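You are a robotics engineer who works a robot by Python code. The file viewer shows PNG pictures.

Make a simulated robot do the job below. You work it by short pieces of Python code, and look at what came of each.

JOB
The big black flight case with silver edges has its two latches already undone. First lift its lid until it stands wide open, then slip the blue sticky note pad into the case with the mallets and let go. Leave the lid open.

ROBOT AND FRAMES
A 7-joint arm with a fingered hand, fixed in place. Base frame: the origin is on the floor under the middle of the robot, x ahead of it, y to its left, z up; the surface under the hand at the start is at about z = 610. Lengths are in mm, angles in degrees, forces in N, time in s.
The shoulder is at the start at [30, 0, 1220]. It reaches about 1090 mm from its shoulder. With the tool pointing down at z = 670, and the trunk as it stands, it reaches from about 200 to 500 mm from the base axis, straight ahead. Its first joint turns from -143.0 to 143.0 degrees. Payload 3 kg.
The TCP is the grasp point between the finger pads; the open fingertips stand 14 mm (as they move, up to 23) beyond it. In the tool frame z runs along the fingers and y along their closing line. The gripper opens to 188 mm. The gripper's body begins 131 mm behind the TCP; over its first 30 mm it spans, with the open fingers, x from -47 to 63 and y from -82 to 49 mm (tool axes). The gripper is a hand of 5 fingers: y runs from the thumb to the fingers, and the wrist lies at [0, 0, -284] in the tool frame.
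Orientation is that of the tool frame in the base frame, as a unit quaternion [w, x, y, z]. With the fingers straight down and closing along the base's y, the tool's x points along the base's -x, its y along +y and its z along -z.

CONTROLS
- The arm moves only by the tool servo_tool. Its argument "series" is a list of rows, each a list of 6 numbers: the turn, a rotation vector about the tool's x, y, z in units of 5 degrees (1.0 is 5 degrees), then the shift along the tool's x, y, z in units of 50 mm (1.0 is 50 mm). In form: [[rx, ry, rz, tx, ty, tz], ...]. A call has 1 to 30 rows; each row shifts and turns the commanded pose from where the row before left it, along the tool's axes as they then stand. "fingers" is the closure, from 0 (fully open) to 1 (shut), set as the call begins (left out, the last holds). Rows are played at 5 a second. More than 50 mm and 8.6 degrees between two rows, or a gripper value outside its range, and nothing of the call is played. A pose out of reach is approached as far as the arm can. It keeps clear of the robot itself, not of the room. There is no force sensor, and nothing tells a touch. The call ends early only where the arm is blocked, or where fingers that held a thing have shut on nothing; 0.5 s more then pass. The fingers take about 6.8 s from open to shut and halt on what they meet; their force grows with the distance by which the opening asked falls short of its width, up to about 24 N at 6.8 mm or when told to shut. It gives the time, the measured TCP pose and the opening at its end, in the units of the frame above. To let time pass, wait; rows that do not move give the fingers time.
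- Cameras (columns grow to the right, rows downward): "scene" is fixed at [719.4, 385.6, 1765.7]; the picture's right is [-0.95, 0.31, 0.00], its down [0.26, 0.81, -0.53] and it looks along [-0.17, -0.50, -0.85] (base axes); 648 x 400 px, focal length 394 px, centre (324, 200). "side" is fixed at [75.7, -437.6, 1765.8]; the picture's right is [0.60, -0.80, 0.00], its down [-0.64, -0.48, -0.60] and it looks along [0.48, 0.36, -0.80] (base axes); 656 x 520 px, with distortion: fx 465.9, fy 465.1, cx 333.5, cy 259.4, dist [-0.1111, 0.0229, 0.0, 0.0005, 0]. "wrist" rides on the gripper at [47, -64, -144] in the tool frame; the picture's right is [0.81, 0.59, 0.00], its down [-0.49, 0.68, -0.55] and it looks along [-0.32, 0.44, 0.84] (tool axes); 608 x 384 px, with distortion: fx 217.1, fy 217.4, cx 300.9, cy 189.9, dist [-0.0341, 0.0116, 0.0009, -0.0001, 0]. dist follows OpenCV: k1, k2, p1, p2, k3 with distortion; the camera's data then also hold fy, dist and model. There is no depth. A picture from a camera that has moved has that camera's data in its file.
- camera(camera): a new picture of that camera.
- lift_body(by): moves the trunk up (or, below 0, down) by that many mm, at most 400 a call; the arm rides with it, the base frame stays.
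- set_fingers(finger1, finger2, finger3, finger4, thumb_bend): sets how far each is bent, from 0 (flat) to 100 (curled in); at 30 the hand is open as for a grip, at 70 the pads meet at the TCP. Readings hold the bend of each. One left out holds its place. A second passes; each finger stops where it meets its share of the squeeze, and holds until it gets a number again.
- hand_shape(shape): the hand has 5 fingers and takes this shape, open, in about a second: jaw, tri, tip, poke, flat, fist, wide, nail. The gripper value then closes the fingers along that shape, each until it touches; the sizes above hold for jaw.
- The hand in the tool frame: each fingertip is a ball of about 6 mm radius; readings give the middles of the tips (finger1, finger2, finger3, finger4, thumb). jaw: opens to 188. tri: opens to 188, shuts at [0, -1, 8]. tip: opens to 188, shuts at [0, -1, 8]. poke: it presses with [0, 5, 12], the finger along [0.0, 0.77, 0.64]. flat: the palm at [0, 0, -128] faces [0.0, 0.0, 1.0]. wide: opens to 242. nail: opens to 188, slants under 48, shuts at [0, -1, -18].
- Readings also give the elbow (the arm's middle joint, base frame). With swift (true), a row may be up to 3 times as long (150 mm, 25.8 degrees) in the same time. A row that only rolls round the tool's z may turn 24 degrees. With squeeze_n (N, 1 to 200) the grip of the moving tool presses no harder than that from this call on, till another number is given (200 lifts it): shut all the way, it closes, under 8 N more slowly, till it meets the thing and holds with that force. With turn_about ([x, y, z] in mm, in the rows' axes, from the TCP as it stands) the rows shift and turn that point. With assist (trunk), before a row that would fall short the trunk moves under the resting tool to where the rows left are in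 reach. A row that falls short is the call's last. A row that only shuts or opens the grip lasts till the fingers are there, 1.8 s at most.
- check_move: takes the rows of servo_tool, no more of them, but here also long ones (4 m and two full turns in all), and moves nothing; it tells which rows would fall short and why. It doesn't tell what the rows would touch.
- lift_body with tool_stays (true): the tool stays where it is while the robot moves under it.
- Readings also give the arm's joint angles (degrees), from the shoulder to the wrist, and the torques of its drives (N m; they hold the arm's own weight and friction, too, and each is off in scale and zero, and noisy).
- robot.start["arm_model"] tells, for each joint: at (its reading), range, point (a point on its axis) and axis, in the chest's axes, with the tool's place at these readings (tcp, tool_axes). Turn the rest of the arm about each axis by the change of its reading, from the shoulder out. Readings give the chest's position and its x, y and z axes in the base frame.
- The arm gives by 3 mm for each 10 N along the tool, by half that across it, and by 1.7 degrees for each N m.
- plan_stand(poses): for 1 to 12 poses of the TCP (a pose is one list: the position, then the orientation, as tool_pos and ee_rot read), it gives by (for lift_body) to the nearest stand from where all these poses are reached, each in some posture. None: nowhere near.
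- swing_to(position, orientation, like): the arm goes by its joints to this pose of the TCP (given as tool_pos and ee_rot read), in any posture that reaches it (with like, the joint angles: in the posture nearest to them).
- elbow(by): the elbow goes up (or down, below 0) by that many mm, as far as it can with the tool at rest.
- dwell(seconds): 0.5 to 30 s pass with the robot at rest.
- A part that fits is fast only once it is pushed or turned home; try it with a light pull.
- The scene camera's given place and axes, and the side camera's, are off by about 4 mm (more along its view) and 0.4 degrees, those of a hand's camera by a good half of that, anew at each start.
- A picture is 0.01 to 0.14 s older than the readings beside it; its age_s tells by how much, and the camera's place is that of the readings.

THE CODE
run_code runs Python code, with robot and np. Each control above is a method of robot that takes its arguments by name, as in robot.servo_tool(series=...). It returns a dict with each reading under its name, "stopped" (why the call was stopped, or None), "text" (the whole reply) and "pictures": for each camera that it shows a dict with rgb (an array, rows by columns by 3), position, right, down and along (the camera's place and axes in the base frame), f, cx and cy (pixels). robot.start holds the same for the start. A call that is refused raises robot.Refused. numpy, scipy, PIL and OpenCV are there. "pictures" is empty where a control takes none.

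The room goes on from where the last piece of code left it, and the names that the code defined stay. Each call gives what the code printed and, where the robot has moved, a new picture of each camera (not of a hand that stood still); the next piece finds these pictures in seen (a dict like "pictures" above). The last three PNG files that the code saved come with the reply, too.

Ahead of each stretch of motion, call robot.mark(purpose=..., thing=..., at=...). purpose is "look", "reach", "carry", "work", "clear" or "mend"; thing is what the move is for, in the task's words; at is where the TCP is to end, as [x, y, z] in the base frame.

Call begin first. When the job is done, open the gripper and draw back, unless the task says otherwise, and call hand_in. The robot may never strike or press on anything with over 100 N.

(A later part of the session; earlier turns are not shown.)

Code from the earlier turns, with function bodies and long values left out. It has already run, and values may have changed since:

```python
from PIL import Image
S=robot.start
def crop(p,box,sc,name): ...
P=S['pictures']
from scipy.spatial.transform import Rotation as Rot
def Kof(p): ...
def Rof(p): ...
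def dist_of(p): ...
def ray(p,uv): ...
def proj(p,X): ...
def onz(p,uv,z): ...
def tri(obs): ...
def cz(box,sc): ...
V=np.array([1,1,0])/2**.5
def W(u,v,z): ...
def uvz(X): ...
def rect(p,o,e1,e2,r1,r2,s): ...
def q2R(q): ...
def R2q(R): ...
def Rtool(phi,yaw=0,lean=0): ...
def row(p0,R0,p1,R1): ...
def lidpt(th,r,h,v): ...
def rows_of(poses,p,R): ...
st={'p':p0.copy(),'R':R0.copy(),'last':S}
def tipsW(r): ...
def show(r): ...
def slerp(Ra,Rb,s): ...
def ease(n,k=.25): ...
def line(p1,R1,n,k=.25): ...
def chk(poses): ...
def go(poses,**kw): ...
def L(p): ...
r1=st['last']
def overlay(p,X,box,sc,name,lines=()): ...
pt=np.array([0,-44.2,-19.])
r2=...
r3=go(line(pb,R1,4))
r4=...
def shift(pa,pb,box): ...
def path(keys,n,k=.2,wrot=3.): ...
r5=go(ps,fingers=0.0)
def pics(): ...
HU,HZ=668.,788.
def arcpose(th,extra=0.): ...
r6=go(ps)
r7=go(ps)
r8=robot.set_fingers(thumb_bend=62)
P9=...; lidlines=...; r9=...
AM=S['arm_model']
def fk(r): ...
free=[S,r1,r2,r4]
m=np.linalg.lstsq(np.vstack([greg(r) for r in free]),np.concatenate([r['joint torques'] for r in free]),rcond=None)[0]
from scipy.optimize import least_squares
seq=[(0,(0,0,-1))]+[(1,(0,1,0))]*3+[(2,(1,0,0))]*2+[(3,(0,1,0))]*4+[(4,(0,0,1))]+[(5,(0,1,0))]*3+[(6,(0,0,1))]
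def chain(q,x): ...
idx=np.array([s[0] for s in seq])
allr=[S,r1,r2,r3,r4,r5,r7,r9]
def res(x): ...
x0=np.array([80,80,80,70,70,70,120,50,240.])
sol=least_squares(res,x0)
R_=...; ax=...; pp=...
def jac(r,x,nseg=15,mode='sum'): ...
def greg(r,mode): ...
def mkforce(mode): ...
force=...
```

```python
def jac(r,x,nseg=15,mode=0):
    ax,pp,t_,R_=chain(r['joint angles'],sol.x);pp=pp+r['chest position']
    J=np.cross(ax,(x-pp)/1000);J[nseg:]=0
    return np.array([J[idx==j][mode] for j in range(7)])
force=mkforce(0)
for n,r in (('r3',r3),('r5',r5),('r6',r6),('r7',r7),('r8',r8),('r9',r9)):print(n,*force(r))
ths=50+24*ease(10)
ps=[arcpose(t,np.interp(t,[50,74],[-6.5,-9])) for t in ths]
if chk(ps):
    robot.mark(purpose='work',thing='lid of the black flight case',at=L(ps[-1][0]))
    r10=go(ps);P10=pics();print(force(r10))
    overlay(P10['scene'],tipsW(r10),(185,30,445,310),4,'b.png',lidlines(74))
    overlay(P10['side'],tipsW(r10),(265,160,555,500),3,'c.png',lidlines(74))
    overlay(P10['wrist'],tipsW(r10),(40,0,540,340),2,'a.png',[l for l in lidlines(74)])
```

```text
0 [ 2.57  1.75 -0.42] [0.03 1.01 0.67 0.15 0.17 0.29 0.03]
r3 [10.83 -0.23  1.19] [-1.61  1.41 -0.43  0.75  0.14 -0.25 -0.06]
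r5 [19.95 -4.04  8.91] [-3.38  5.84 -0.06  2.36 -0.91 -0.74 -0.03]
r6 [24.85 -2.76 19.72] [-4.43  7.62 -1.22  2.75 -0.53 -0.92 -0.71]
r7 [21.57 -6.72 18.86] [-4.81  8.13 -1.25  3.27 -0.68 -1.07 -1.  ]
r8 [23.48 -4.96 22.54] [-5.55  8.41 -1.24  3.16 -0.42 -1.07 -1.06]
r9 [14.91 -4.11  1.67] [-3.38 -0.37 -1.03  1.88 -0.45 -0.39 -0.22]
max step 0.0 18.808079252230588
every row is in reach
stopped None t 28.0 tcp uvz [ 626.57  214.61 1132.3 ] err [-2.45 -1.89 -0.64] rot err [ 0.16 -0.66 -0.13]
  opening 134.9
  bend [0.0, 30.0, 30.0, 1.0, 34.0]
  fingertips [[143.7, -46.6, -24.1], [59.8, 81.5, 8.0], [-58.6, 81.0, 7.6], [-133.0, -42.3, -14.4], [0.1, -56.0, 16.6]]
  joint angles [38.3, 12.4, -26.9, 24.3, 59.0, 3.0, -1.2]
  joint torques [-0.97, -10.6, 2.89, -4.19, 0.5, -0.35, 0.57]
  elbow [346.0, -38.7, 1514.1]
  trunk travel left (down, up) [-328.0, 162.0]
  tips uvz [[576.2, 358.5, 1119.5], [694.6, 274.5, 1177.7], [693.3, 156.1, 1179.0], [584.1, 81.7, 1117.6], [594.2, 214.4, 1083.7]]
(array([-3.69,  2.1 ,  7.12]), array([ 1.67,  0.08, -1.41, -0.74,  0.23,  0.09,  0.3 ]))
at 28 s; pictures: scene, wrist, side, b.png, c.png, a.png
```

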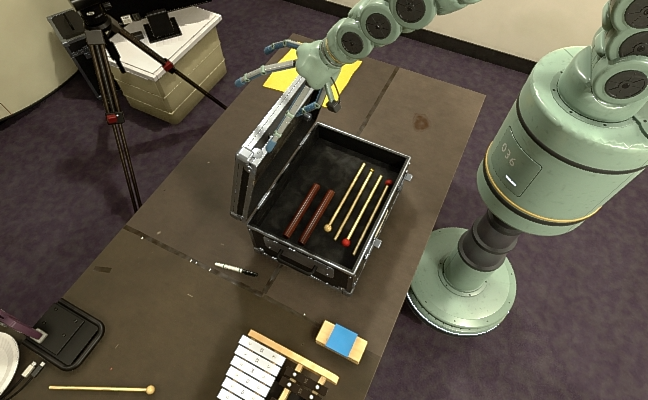

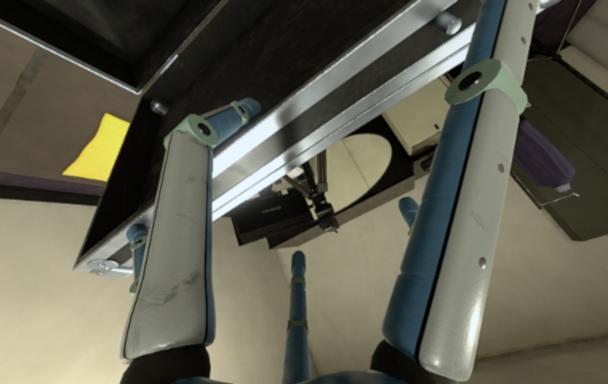

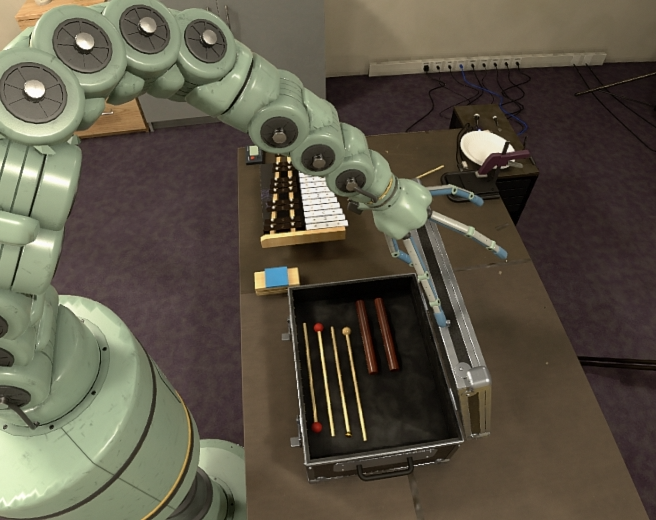

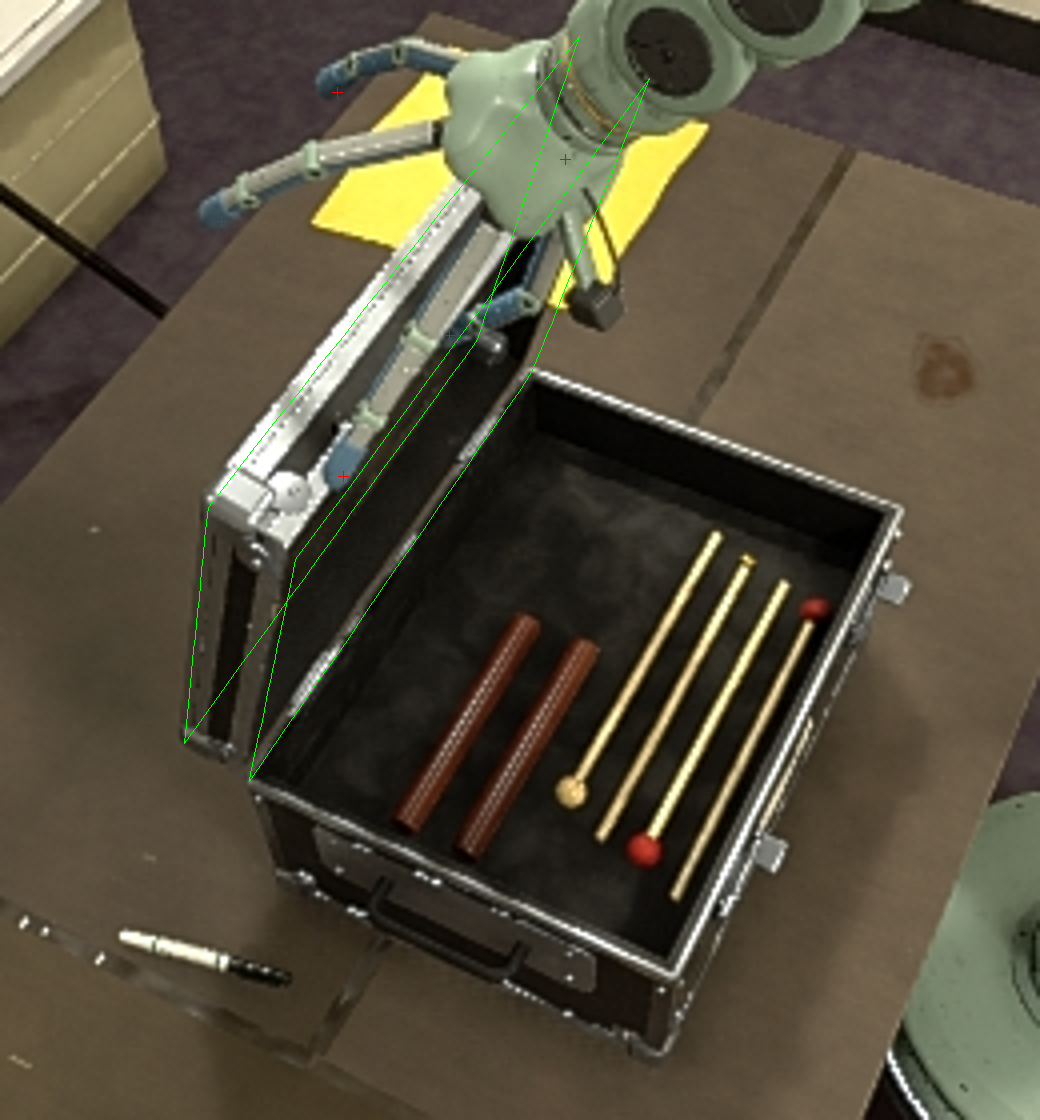

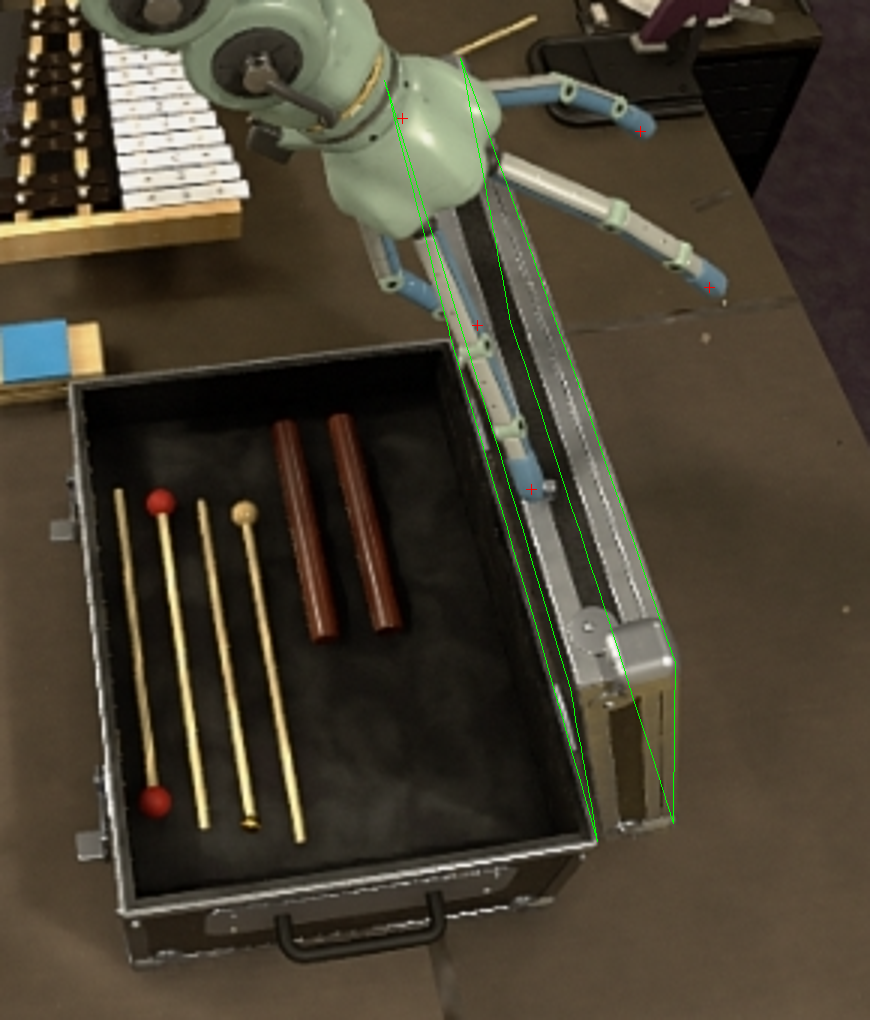

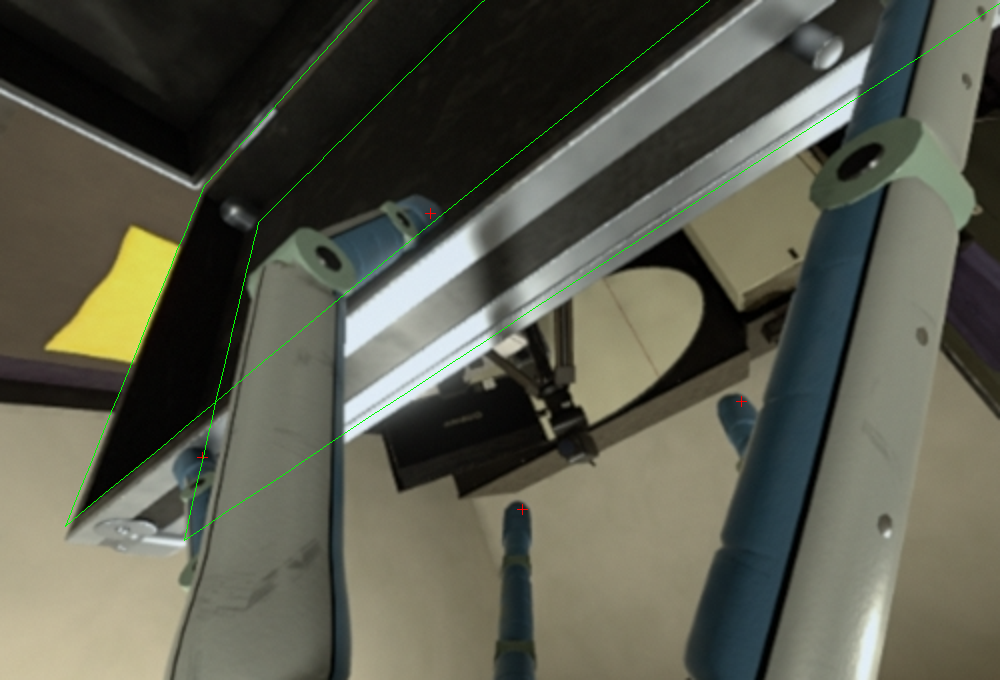

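```python
w=cz((40,0),2);a=cz((185,30),4);b=cz((265,160),3)
def polar(X):
    u,v,z=uvz(X);return round(float(np.degrees(np.arctan2(z-HZ,HU-u))),1),round(float(np.hypot(z-HZ,HU-u)),1),round(float(v),1)
for n,o in {'pinL top':[(P10['wrist'],w(828,50)),(P10['scene'],a(345,428))],'FR rim':[(P10['wrist'],w(67,539)),(P10['side'],b(580,690))],
 'hingeR':[(P10['wrist'],w(200,186)),(P10['side'],b(594,843)),(P10['scene'],a(532,368))],
 'red1':[(P10['scene'],a(645,850)),(P10['side'],b(161,502))],'red2':[(P10['scene'],a(815,610)),(P10['side'],b(155,801))],'wood':[(P10['scene'],a(571,792)),(P10['side'],b(244,514))],
 'brass':[(P10['scene'],a(747,560)),(P10['side'],b(250,822))],'end4':[(P10['scene'],a(716,534)),(P10['side'],b(300,840))],
 'clave1 R':[(P10['scene'],a(587,644)),(P10['side'],b(324,637))],'clave2 R':[(P10['scene'],a(529,619)),(P10['side'],b(388,628))],
 'clave1 L':[(P10['scene'],a(466,852)),(P10['side'],b(285,422))],'clave2 L':[(P10['scene'],a(405,826)),(P10['side'],b(340,416))]}.items():
    X,e=tri(o);print(n,uvz(X),e,polar(X))
print([polar(x) for x in tipsW(r10)])
Image.fromarray(rect(P10['wrist'],lidpt(75,330.5,0,0),V,lidpt(75,0,1,0)-lidpt(75,0,0,0),(400,-40),(70,-50),2.8)).save('a.png')
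crop(P10['wrist'],(80,40,220,180),6,'b.png')
def cage(th,phi,d=22,slack=0,tip=(0,39,8),v=216.5):
    R=Rtool(phi);return (lidpt(th,330.5-d,53+6+slack,v)-R@np.array(tip,float),R)
for phis in ([20,20,22,26,30,34,38],[28,28,28,30,34,38,42]):
    chk([cage(t,f) for t,f in zip((76,85,95,100,105,110,115),phis)])
```

```text
pinL top [ 593.15  329.37 1122.43] [2.4, 2.4] (77.4, 342.7, 329.4)
FR rim [ 579.41  -28.68 1111.25] [0.5, 0.5] (74.7, 335.2, -28.7)
hingeR [665.85 -26.45 790.77] [1.0, 1.4, 2.3] (52.2, 3.5, -26.5)
red1 [403.91 309.35 741.72] [0.3, 0.3] (-9.9, 268.1, 309.4)
red2 [371.12  61.55 744.63] [1.9, 1.9] (-8.3, 300.0, 61.5)
wood [471.74 290.13 739.48] [1.3, 1.3] (-13.9, 202.2, 290.1)
brass [438.16  38.05 740.73] [2.5, 2.5] (-11.6, 234.7, 38.0)
end4 [472.3   21.44 735.44] [2.4, 2.4] (-15.0, 202.6, 21.4)
clave1 R [516.78 171.28 744.82] [1.9, 1.9] (-15.9, 157.3, 171.3)
clave2 R [567.57 171.21 745.51] [1.7, 1.7] (-22.9, 109.0, 171.2)
clave1 L [517.8  370.12 745.2 ] [0.7, 0.7] (-15.9, 156.2, 370.1)
clave2 L [566.98 370.92 743.16] [0.0, 0.0] (-23.9, 110.5, 370.9)
[(74.5, 344.0, 358.5), (93.9, 390.7, 274.5), (93.7, 391.8, 156.1), (75.7, 340.1, 81.7), (76.0, 304.8, 214.4)]
max step 20.0 55.2457127551939
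every row is in reach
max step 11.999999999999996 54.74969479638033
every row is in reach
at 28 s; pictures: scene, wrist, side, a.png, b.png
```

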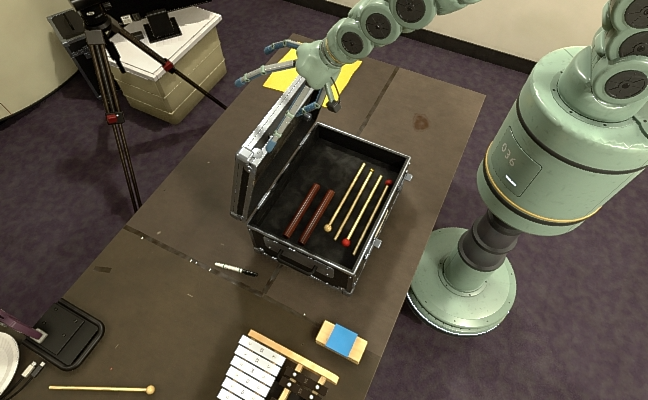

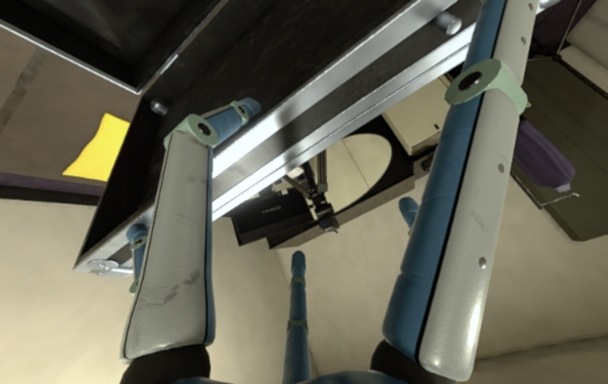

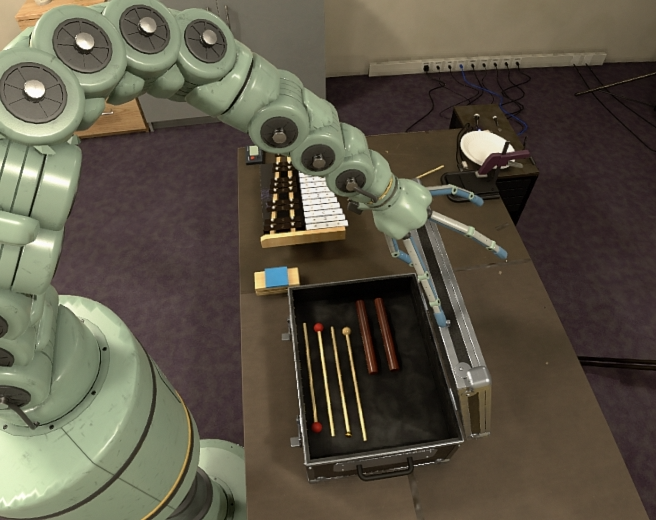

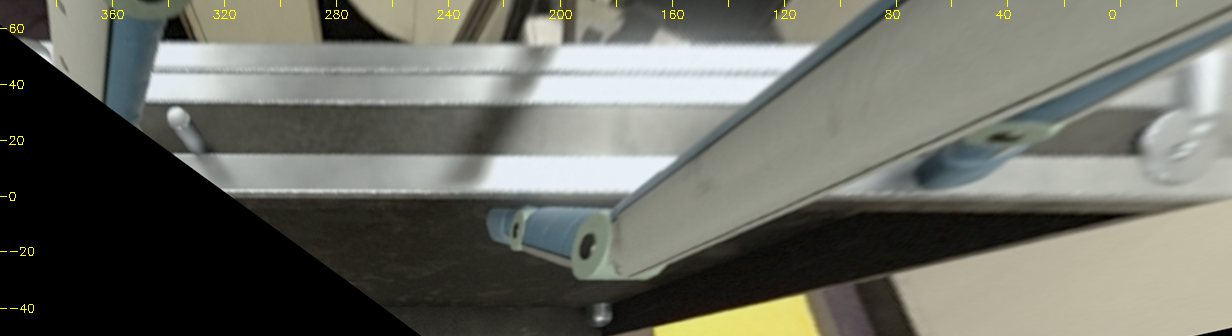

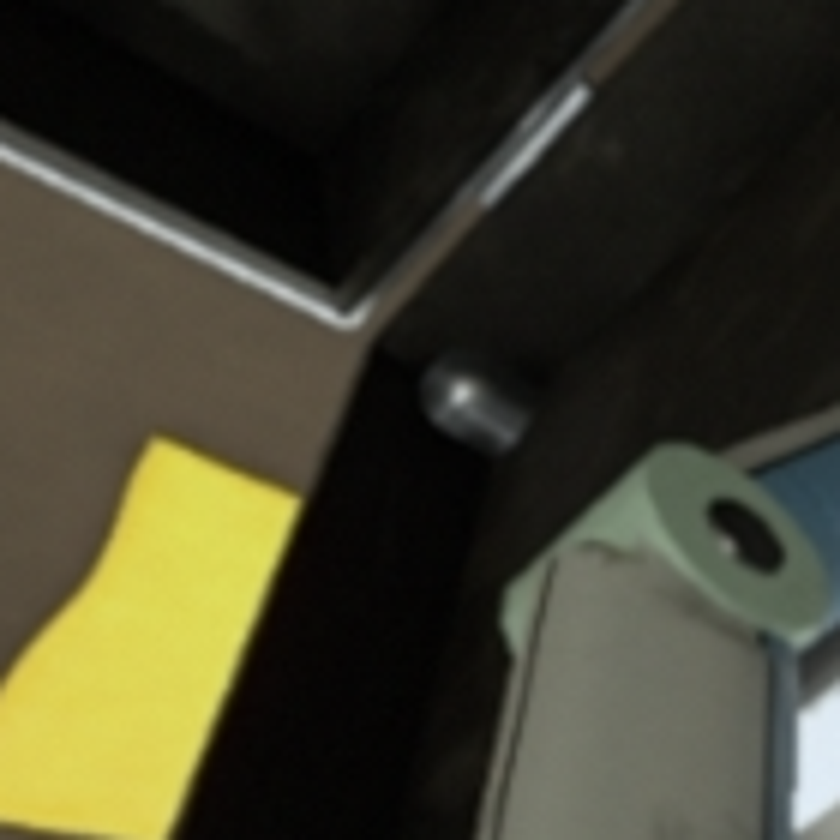

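```python
R2=Rtool(30)
p2=lidpt(70.5,342,9.5,216.5)-R2@pt
ps=line(p2,R2,6)
if chk(ps):
    robot.mark(purpose='work',thing='lid of the black flight case',at=L(p2))
    r11=go(ps);P11=pics();print(force(r11));print([polar(x) for x in tipsW(r11)])
    Image.fromarray(rect(P11['wrist'],lidpt(75,330.5,0,0),V,lidpt(75,0,1,0)-lidpt(75,0,0,0),(400,-40),(70,-70),2.8)).save('a.png')
    overlay(P11['side'],tipsW(r11),(265,160,555,500),3,'c.png',lidlines(75))
```

```text
max step 2.142857142857144 4.928743513164161
every row is in reach
stopped None t 29.7 tcp uvz [ 610.52  216.8  1118.6 ] err [-0.06  0.3  -0.6 ] rot err [-0.05 -0.2   0.15]
  opening 135.7
  bend [0.0, 30.0, 30.0, 1.0, 35.0]
  fingertips [[144.5, -47.0, -25.2], [59.8, 81.5, 8.0], [-58.6, 81.0, 7.6], [-133.8, -42.5, -14.1], [-0.3, -50.9, 16.6]]
  joint angles [47.4, 12.5, -29.6, 20.7, 48.8, 8.9, 9.9]
  joint torques [-1.35, -9.79, 7.35, -1.44, 0.27, -0.58, 0.11]
  elbow [350.1, -59.9, 1517.0]
  trunk travel left (down, up) [-328.0, 162.0]
  tips uvz [[557.8, 361.5, 1116.6], [685.3, 276.4, 1152.4], [684.2, 158.0, 1152.7], [566.1, 83.2, 1109.7], [574.8, 216.6, 1078.7]]
(array([-1.84, -0.92,  6.09]), array([-0.73,  0.27,  2.17,  0.54,  0.36, -0.01, -0.01]))
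[(71.5, 346.6, 361.5), (92.7, 364.8, 276.4), (92.5, 365.0, 158.0), (72.4, 337.5, 83.2), (72.2, 305.3, 216.6)]
at 30 s; pictures: scene, wrist, side, a.png, c.png
```

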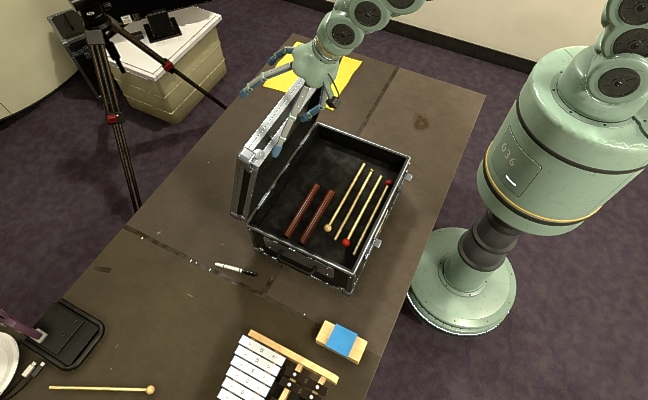

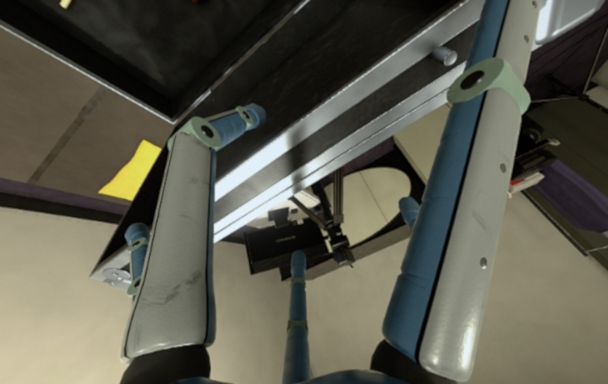

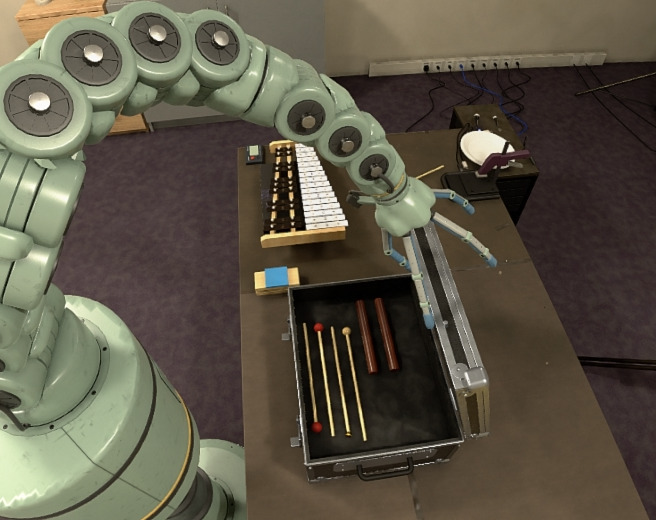

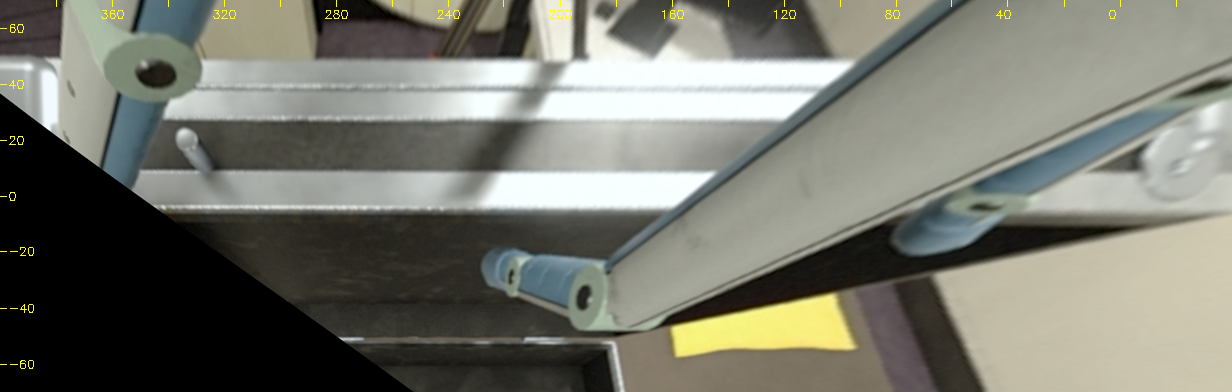

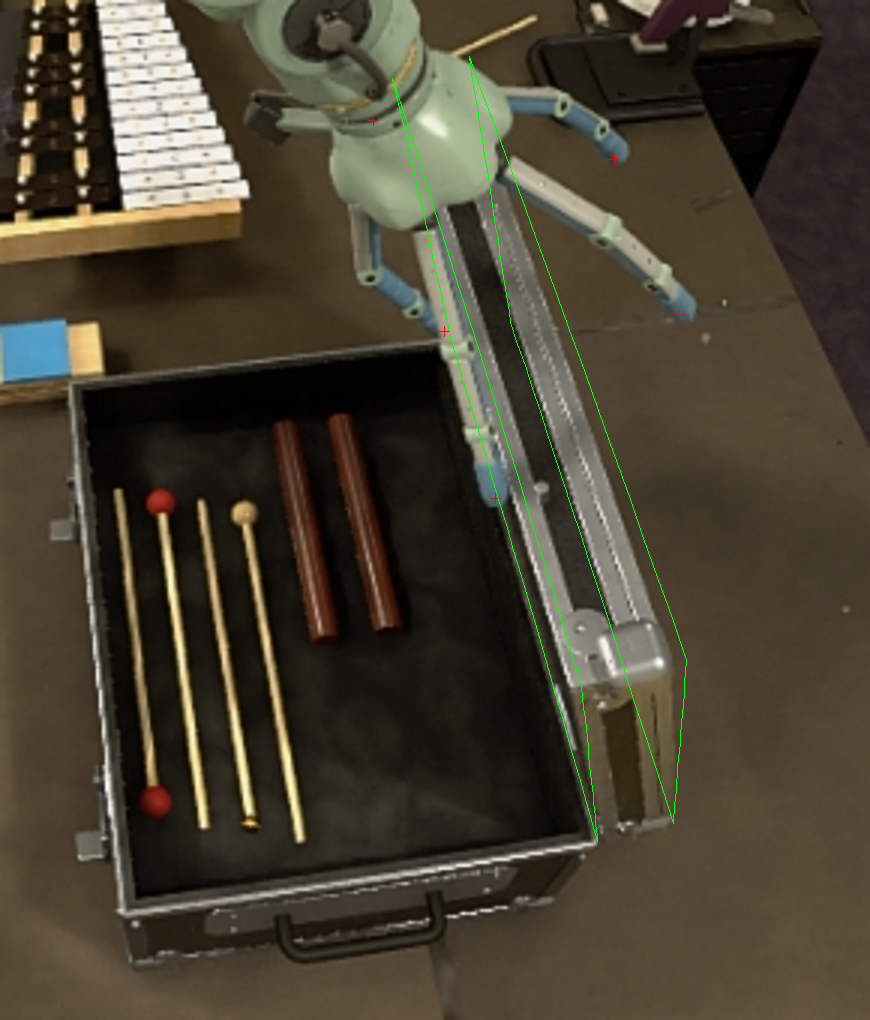

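```python
def e1pose(th,phi,y,z,v=216.5):
    R=Rtool(phi);return (lidpt(th,330.5,0,v)-R@np.array([0,y,z]),R)
e=st['R'].T@(lidpt(74,330.5,0,216.5)-st['p']);print(e)
ps=[]
for s in ease(12,.3):
    ps.append(e1pose(74,30-7*s,e[1]+(-21-e[1])*s**.6,e[2]+(-62-e[2])*s))
for s in ease(15,.35):
    ps.append(e1pose(74+14*s,23,-21-2*s,-62))
if chk(ps):
    robot.mark(purpose='work',thing='lid of the black flight case',at=L(ps[-1][0]))
    r12=go(ps,fingers=0.6);P12=pics();print(force(r12));print([polar(x) for x in tipsW(r12)])
    def lidview(Pp,r,th):
        Image.fromarray(rect(Pp['wrist'],lidpt(th,330.5,0,0),V,lidpt(th,0,1,0)-lidpt(th,0,0,0),(400,-40),(100,-60),2.5)).save('a.png')
        overlay(Pp['side'],tipsW(r),(275,160,635,500),3,'c.png',lidlines(th))
    lidview(P12,r12,88)
```

```text
[ -0.   -35.91  -5.14]
max step 0.82894736842106 8.473505072378634
every row is in reach
stopped None t 35.3 tcp uvz [ 701.45  215.95 1072.9 ] err [-0.41 -0.55  2.69] rot err [-0.23 -0.02  0.09]
  opening 76.2
  bend [0.0, 54.0, 54.0, 0.0, 54.0]
  fingertips [[136.1, -44.5, -15.9], [25.5, 35.7, 7.2], [-26.5, 36.6, 7.9], [-135.8, -43.9, -15.4], [-0.6, -44.7, 7.7]]
  joint angles [56.8, 24.2, -22.3, 7.2, -0.6, 18.1, 33.9]
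  joint torques [-1.2, -11.96, 3.69, -1.08, -0.05, 0.15, 0.2]
  elbow [381.8, -192.3, 1443.6]
  trunk travel left (down, up) [-328.0, 162.0]
  tips uvz [[654.5, 352.1, 1070.0], [737.1, 241.4, 1080.4], [738.2, 189.4, 1080.1], [654.8, 80.2, 1069.7], [663.4, 215.4, 1048.2]]
(array([-0.63, -1.33,  0.05]), array([-1.16, -1.17,  1.24,  0.55, -0.01, -0.03,  0.11]))
[(87.3, 282.3, 352.1), (103.3, 300.4, 241.4), (103.5, 300.4, 189.4), (87.3, 282.0, 80.2), (89.0, 260.2, 215.4)]
at 35 s; pictures: scene, wrist, side, a.png, c.png
```

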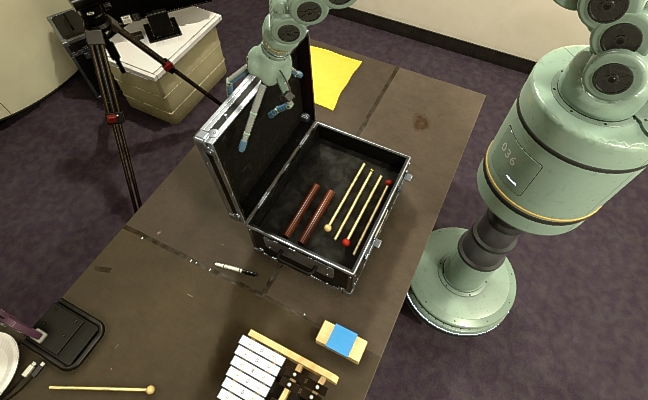

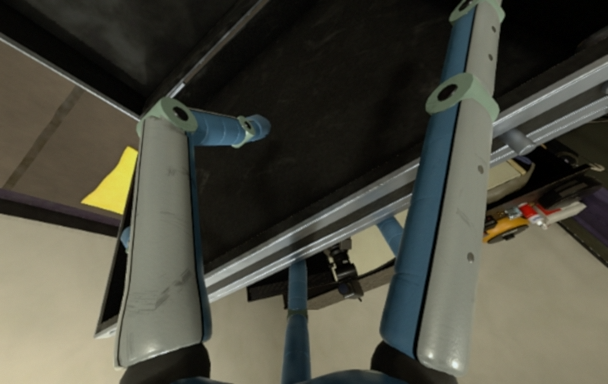

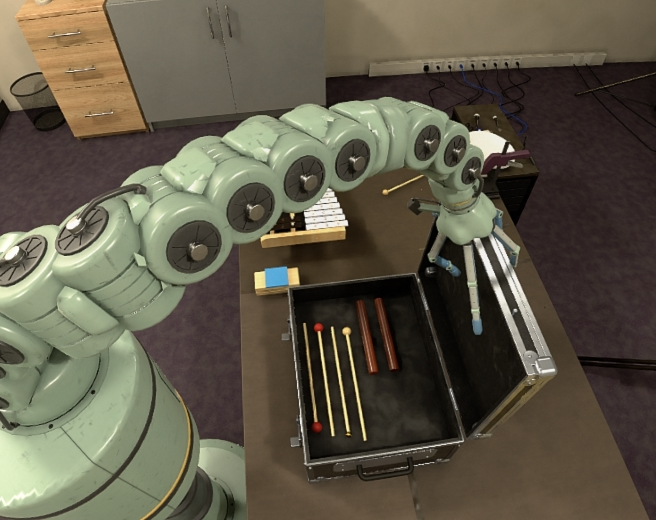

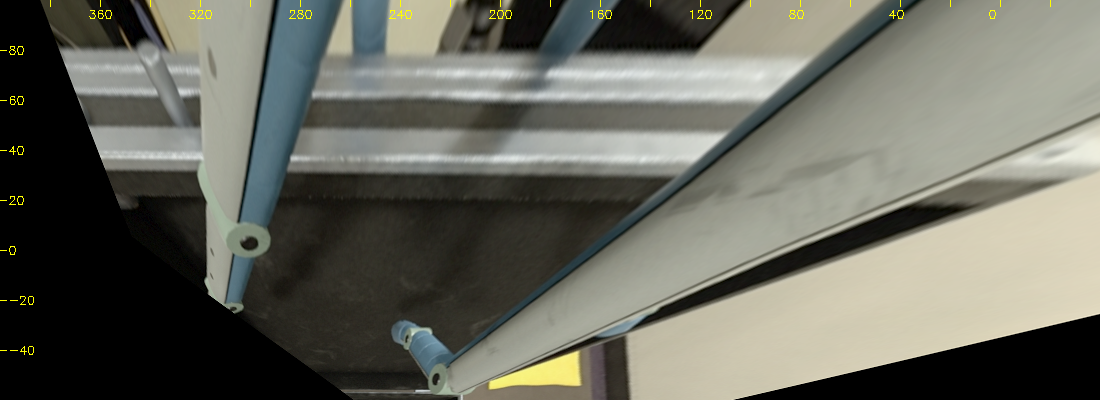

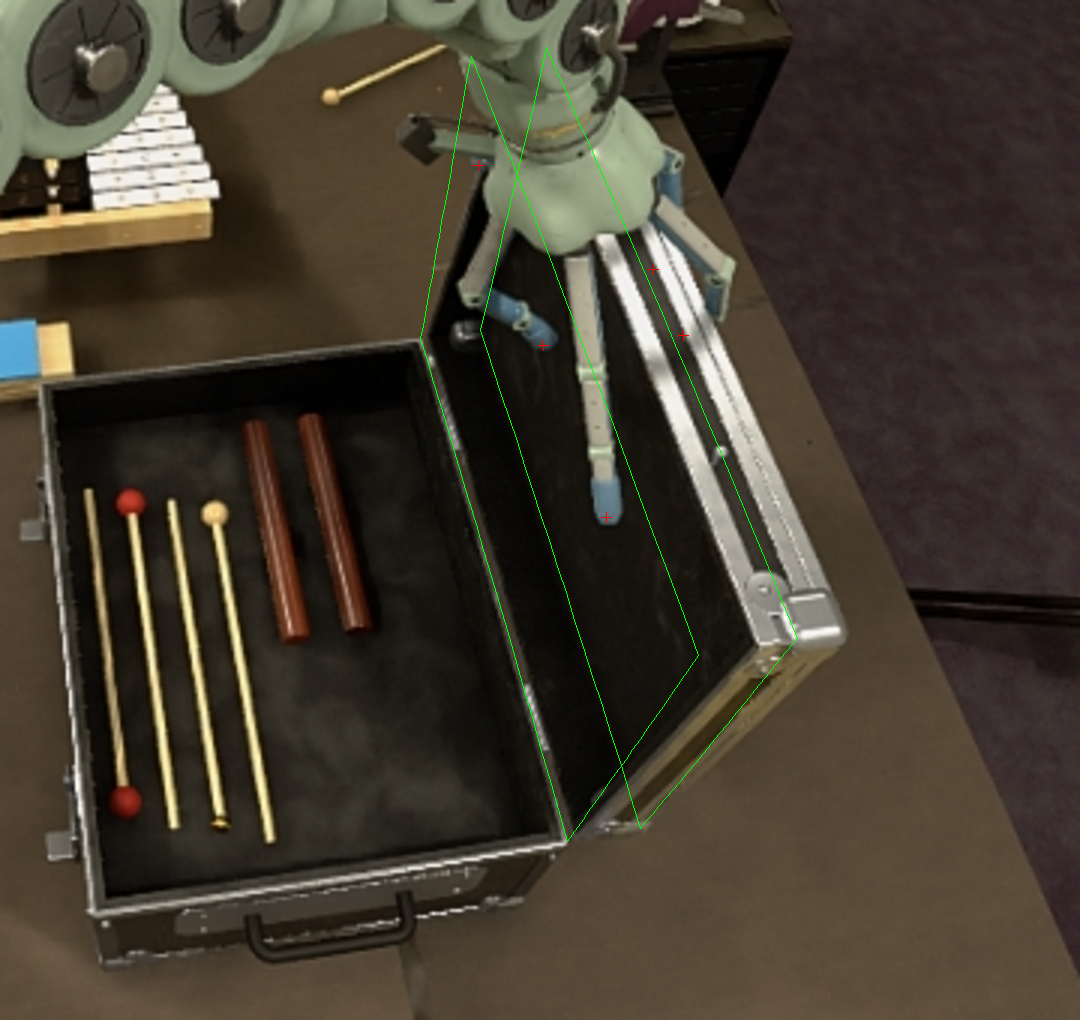

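```python
def fit_th(p,uv):
    ths=np.arange(60,130,.1);q=proj(p,[lidpt(t,330.5,0,-25) for t in ths]);d=np.linalg.norm(q-uv,axis=1);return ths[d.argmin()],d.min()
b=cz((275,160),3);print(fit_th(P12['side'],b(757,646)))
pe,Re=cage(100,28,d=27,tip=(0,51,8))
ps=line(pe,Re,8,.3)
print(uvz(pe))
if chk(ps):
    robot.mark(purpose='work',thing='lid of the black flight case',at=L(pe))
    r13=go(ps,fingers=0.4);P13=pics();print(force(r13));print([polar(x) for x in tipsW(r13)])
    lidview(P13,r13,100)
```

```text
(np.float64(93.50000000000048), np.float64(0.154478339579637))
[ 730.02  216.5  1059.76]
max step 0.8823529411764728 5.300057268689825
every row is in reach
stopped None t 37.1 tcp uvz [ 731.36  217.29 1059.6 ] err [ 1.34  0.79 -0.16] rot err [ 0.12 -0.12 -0.12]
  opening 114.2
  bend [0.0, 46.0, 46.0, 0.0, 46.0]
  fingertips [[136.1, -44.5, -15.9], [36.8, 51.3, 6.8], [-36.9, 51.1, 7.0], [-135.8, -43.9, -15.4], [-0.5, -62.4, 7.2]]
  joint angles [54.9, 25.4, -21.0, 7.2, -7.8, 16.1, 37.2]
  joint torques [-1.39, -9.56, 1.2, -0.04, 0.22, 2.1, 0.26]
  elbow [389.2, -195.7, 1424.2]
  trunk travel left (down, up) [-328.0, 162.0]
  tips uvz [[684.5, 353.3, 1052.5], [779.8, 254.2, 1077.5], [779.8, 180.5, 1077.4], [685.5, 81.4, 1053.1], [679.6, 216.6, 1024.1]]
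(array([-7.57, -2.15,  1.36]), array([-0.57,  0.58,  0.17, -0.19, -0.55,  0.04,  0.22]))
[(93.6, 265.0, 353.3), (111.1, 310.3, 254.2), (111.1, 310.3, 180.5), (93.8, 265.6, 81.4), (92.8, 236.3, 216.6)]
at 37 s; pictures: scene, wrist, side, a.png, c.png
```

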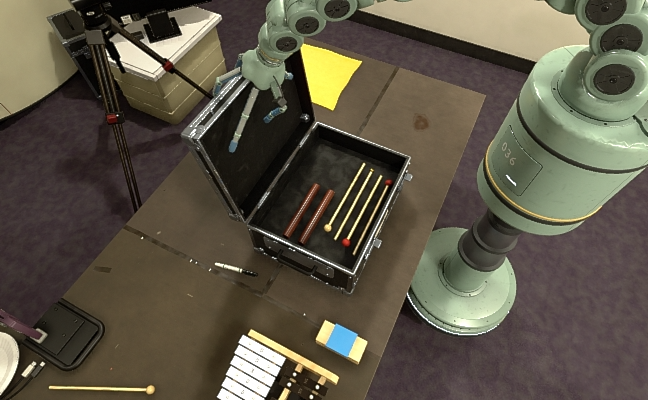

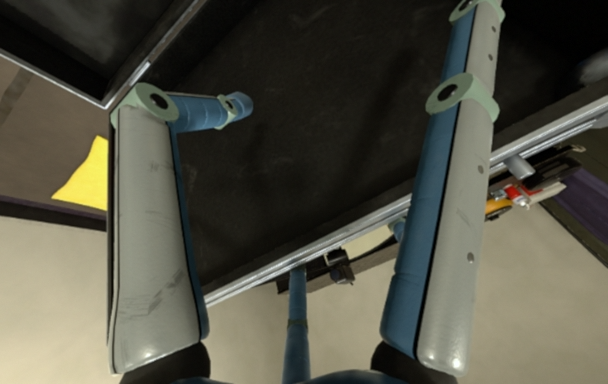

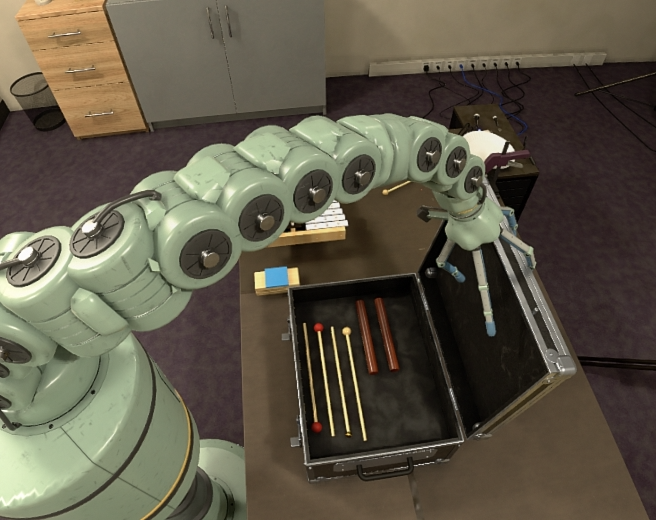

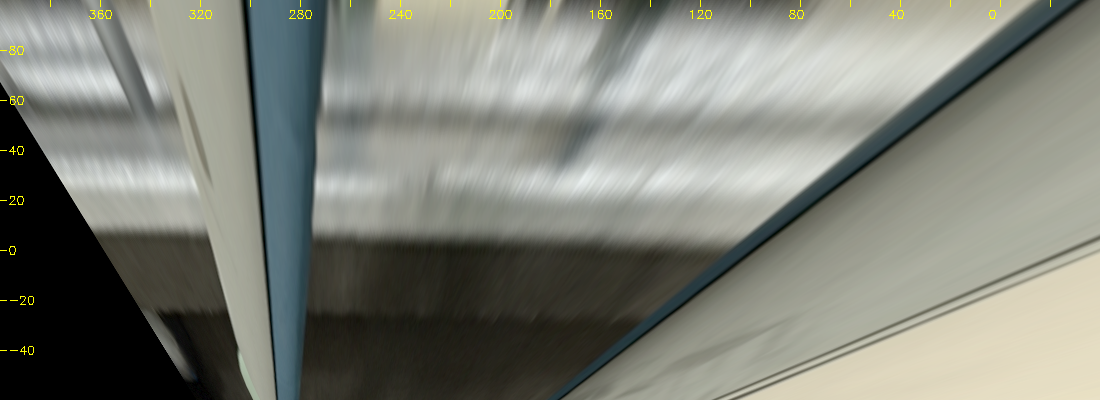

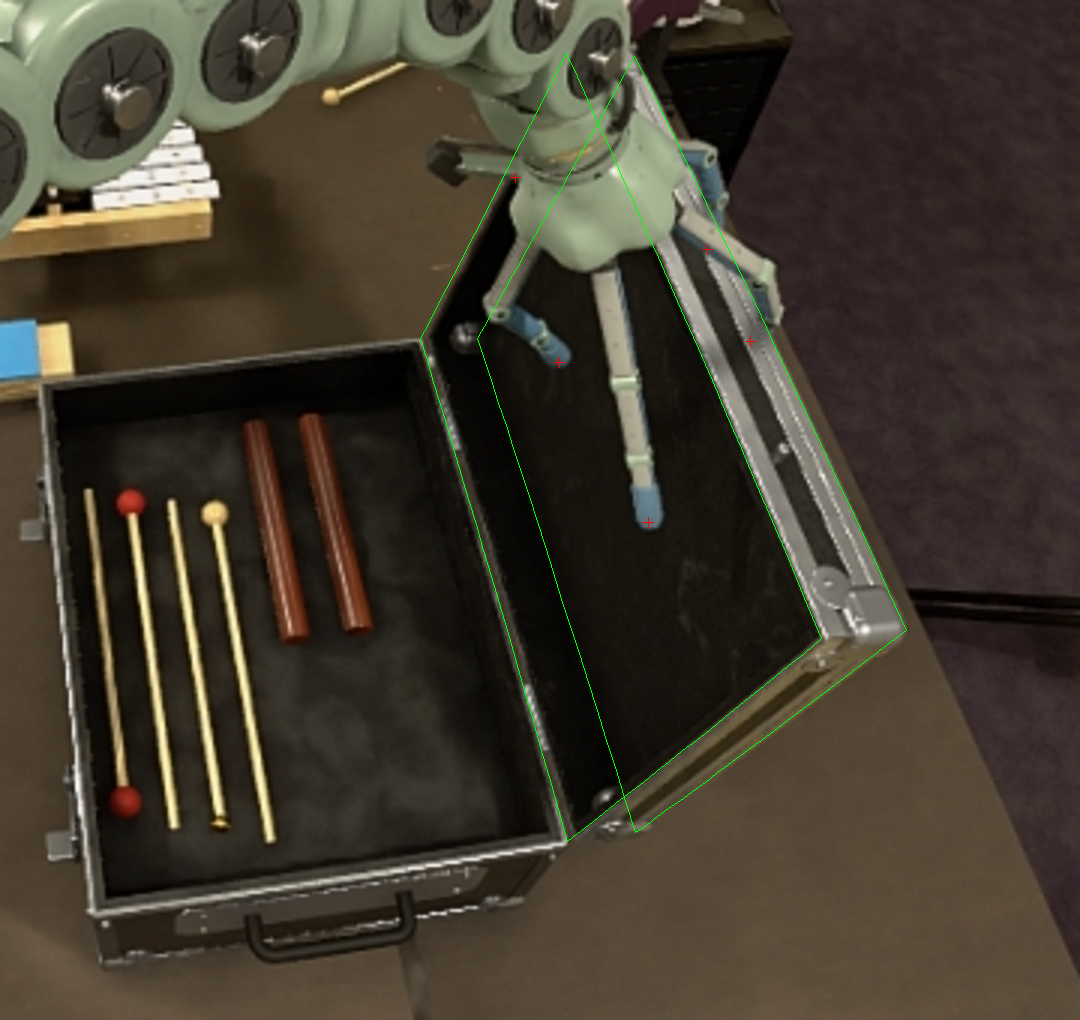

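```python
pe,Re=cage(108,31,d=26,tip=(0,51,8))
ps=line(pe,Re,8,.3)
print(uvz(pe))
if chk(ps):
    robot.mark(purpose='work',thing='lid of the black flight case',at=L(pe))
    r14=go(ps);P14=pics();print(force(r14));print([polar(x) for x in tipsW(r14)])
    overlay(P14['side'],tipsW(r14),(275,160,635,500),3,'c.png',lidlines(108))
```

```text
[ 770.37  216.5  1039.96]
max step 0.5294117647058827 7.932790645530393
every row is in reach
stopped None t 38.9 tcp uvz [ 768.41  217.58 1040.9 ] err [-1.96  1.08  0.94] rot err [0.19 0.15 0.05]
  opening 111.8
  bend [0.0, 46.0, 46.0, 0.0, 47.0]
  fingertips [[136.1, -44.5, -15.9], [37.5, 50.3, 7.4], [-37.3, 50.3, 6.3], [-135.8, -43.9, -15.4], [-0.5, -62.4, 7.2]]
  joint angles [51.8, 29.0, -17.8, 4.0, -16.5, 16.7, 37.0]
  joint torques [-1.11, -13.8, 0.99, -2.68, -0.19, -0.56, 0.12]
  elbow [399.6, -211.4, 1385.1]
  trunk travel left (down, up) [-328.0, 162.0]
  tips uvz [[722.0, 353.7, 1032.1], [815.4, 255.1, 1060.4], [814.9, 180.3, 1061.2], [722.9, 81.8, 1031.3], [718.5, 217.1, 1002.8]]
(array([0.24, 0.02, 1.58]), array([-0.39, -0.68,  0.05,  0.3 , -0.33, -0.02, -0.04]))
[(102.5, 250.0, 353.7), (118.4, 309.7, 255.1), (118.3, 310.1, 180.3), (102.7, 249.4, 81.8), (103.2, 220.6, 217.1)]
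at 39 s; pictures: scene, wrist, side, c.png
```

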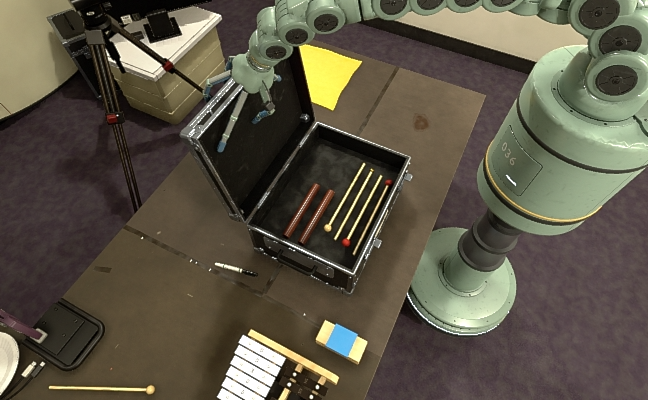

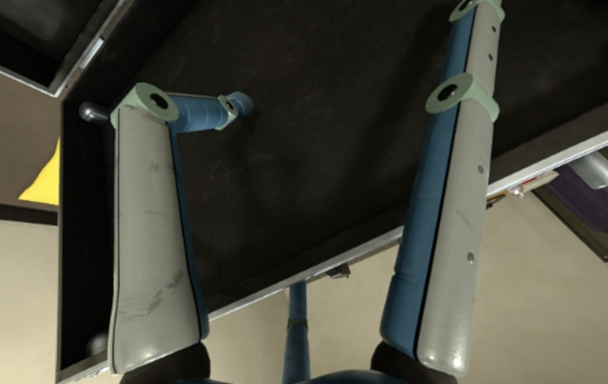

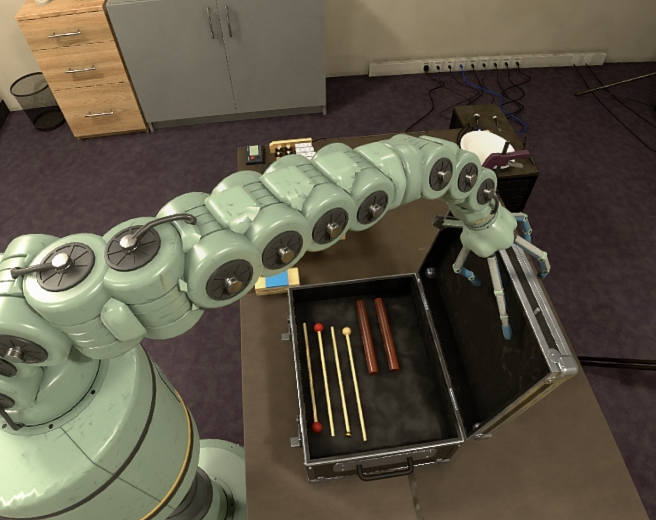

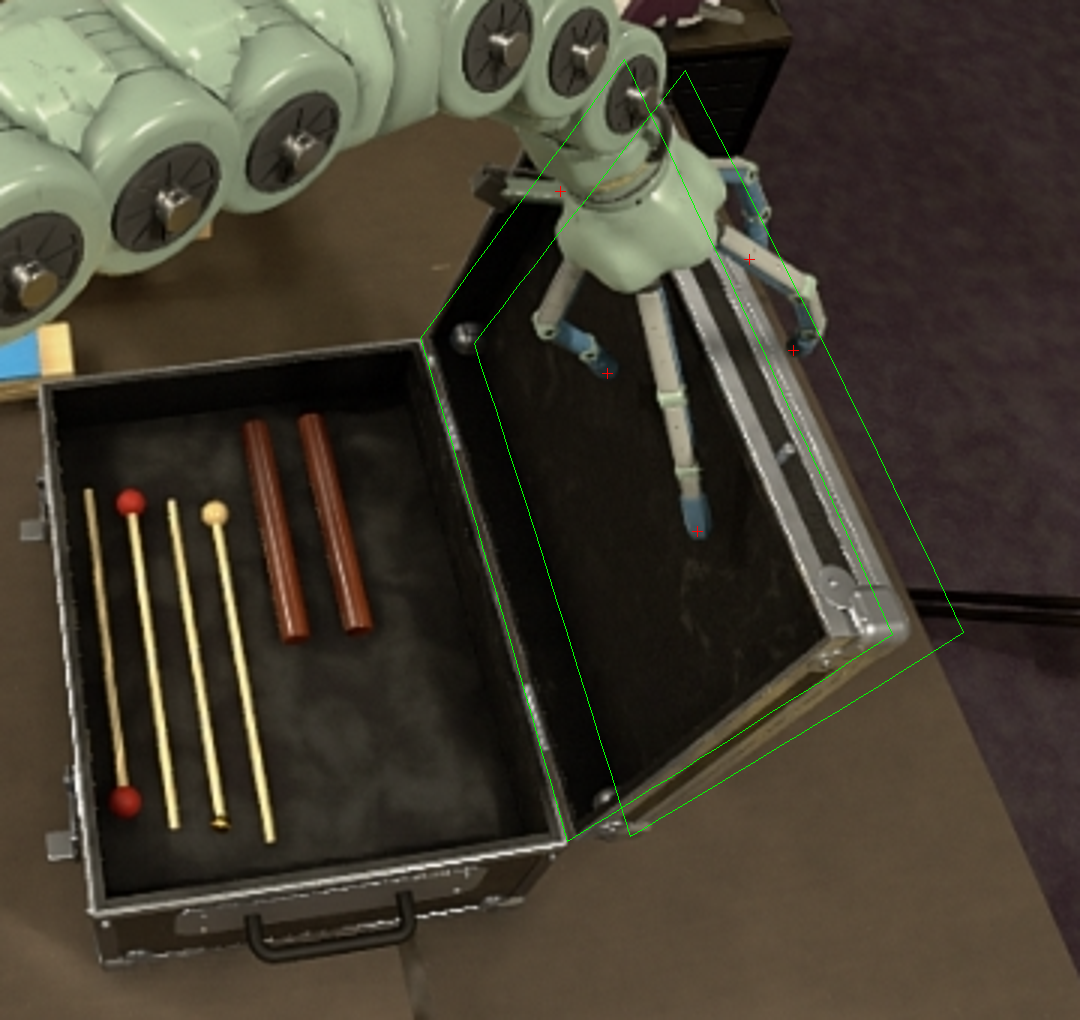

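```python
Rg=Rtool(0,yaw=-90);Rp=Rtool(0,yaw=-45)
print(uvz(Rg[:,1]),uvz(Rp[:,1]))
ls=lambda p,R:list(map(float,p))+R2q(R)
print(robot.plan_stand(poses=[ls(W(304,541,660),Rg)])['text'])
print(robot.plan_stand(poses=[ls(W(304,541,655),Rg),ls(W(304,541,850),Rg),ls(W(565,85,850),Rp),ls(W(565,85,742),Rp)])['text'])
crop(P14['scene'],(300,305,380,375),12,'a.png');crop(P14['side'],(245,255,315,305),14,'b.png')
circ=lambda r,z:[( [r*np.cos(t),r*np.sin(t),z],[r*np.cos(t+.2),r*np.sin(t+.2),z]) for t in np.arange(0,6.3,.2)]
overlay(P['scene'],[[0,0,610]],(400,30,648,340),3,'c.png',circ(170,900)+circ(170,800)+circ(170,1080))
```

```text
[ 0. -1.  0.] [ 0.71 -0.71  0.  ]
by: -200.0
by: -200.0
at 39 s; pictures: scene, wrist, side, a.png, b.png, c.png
```

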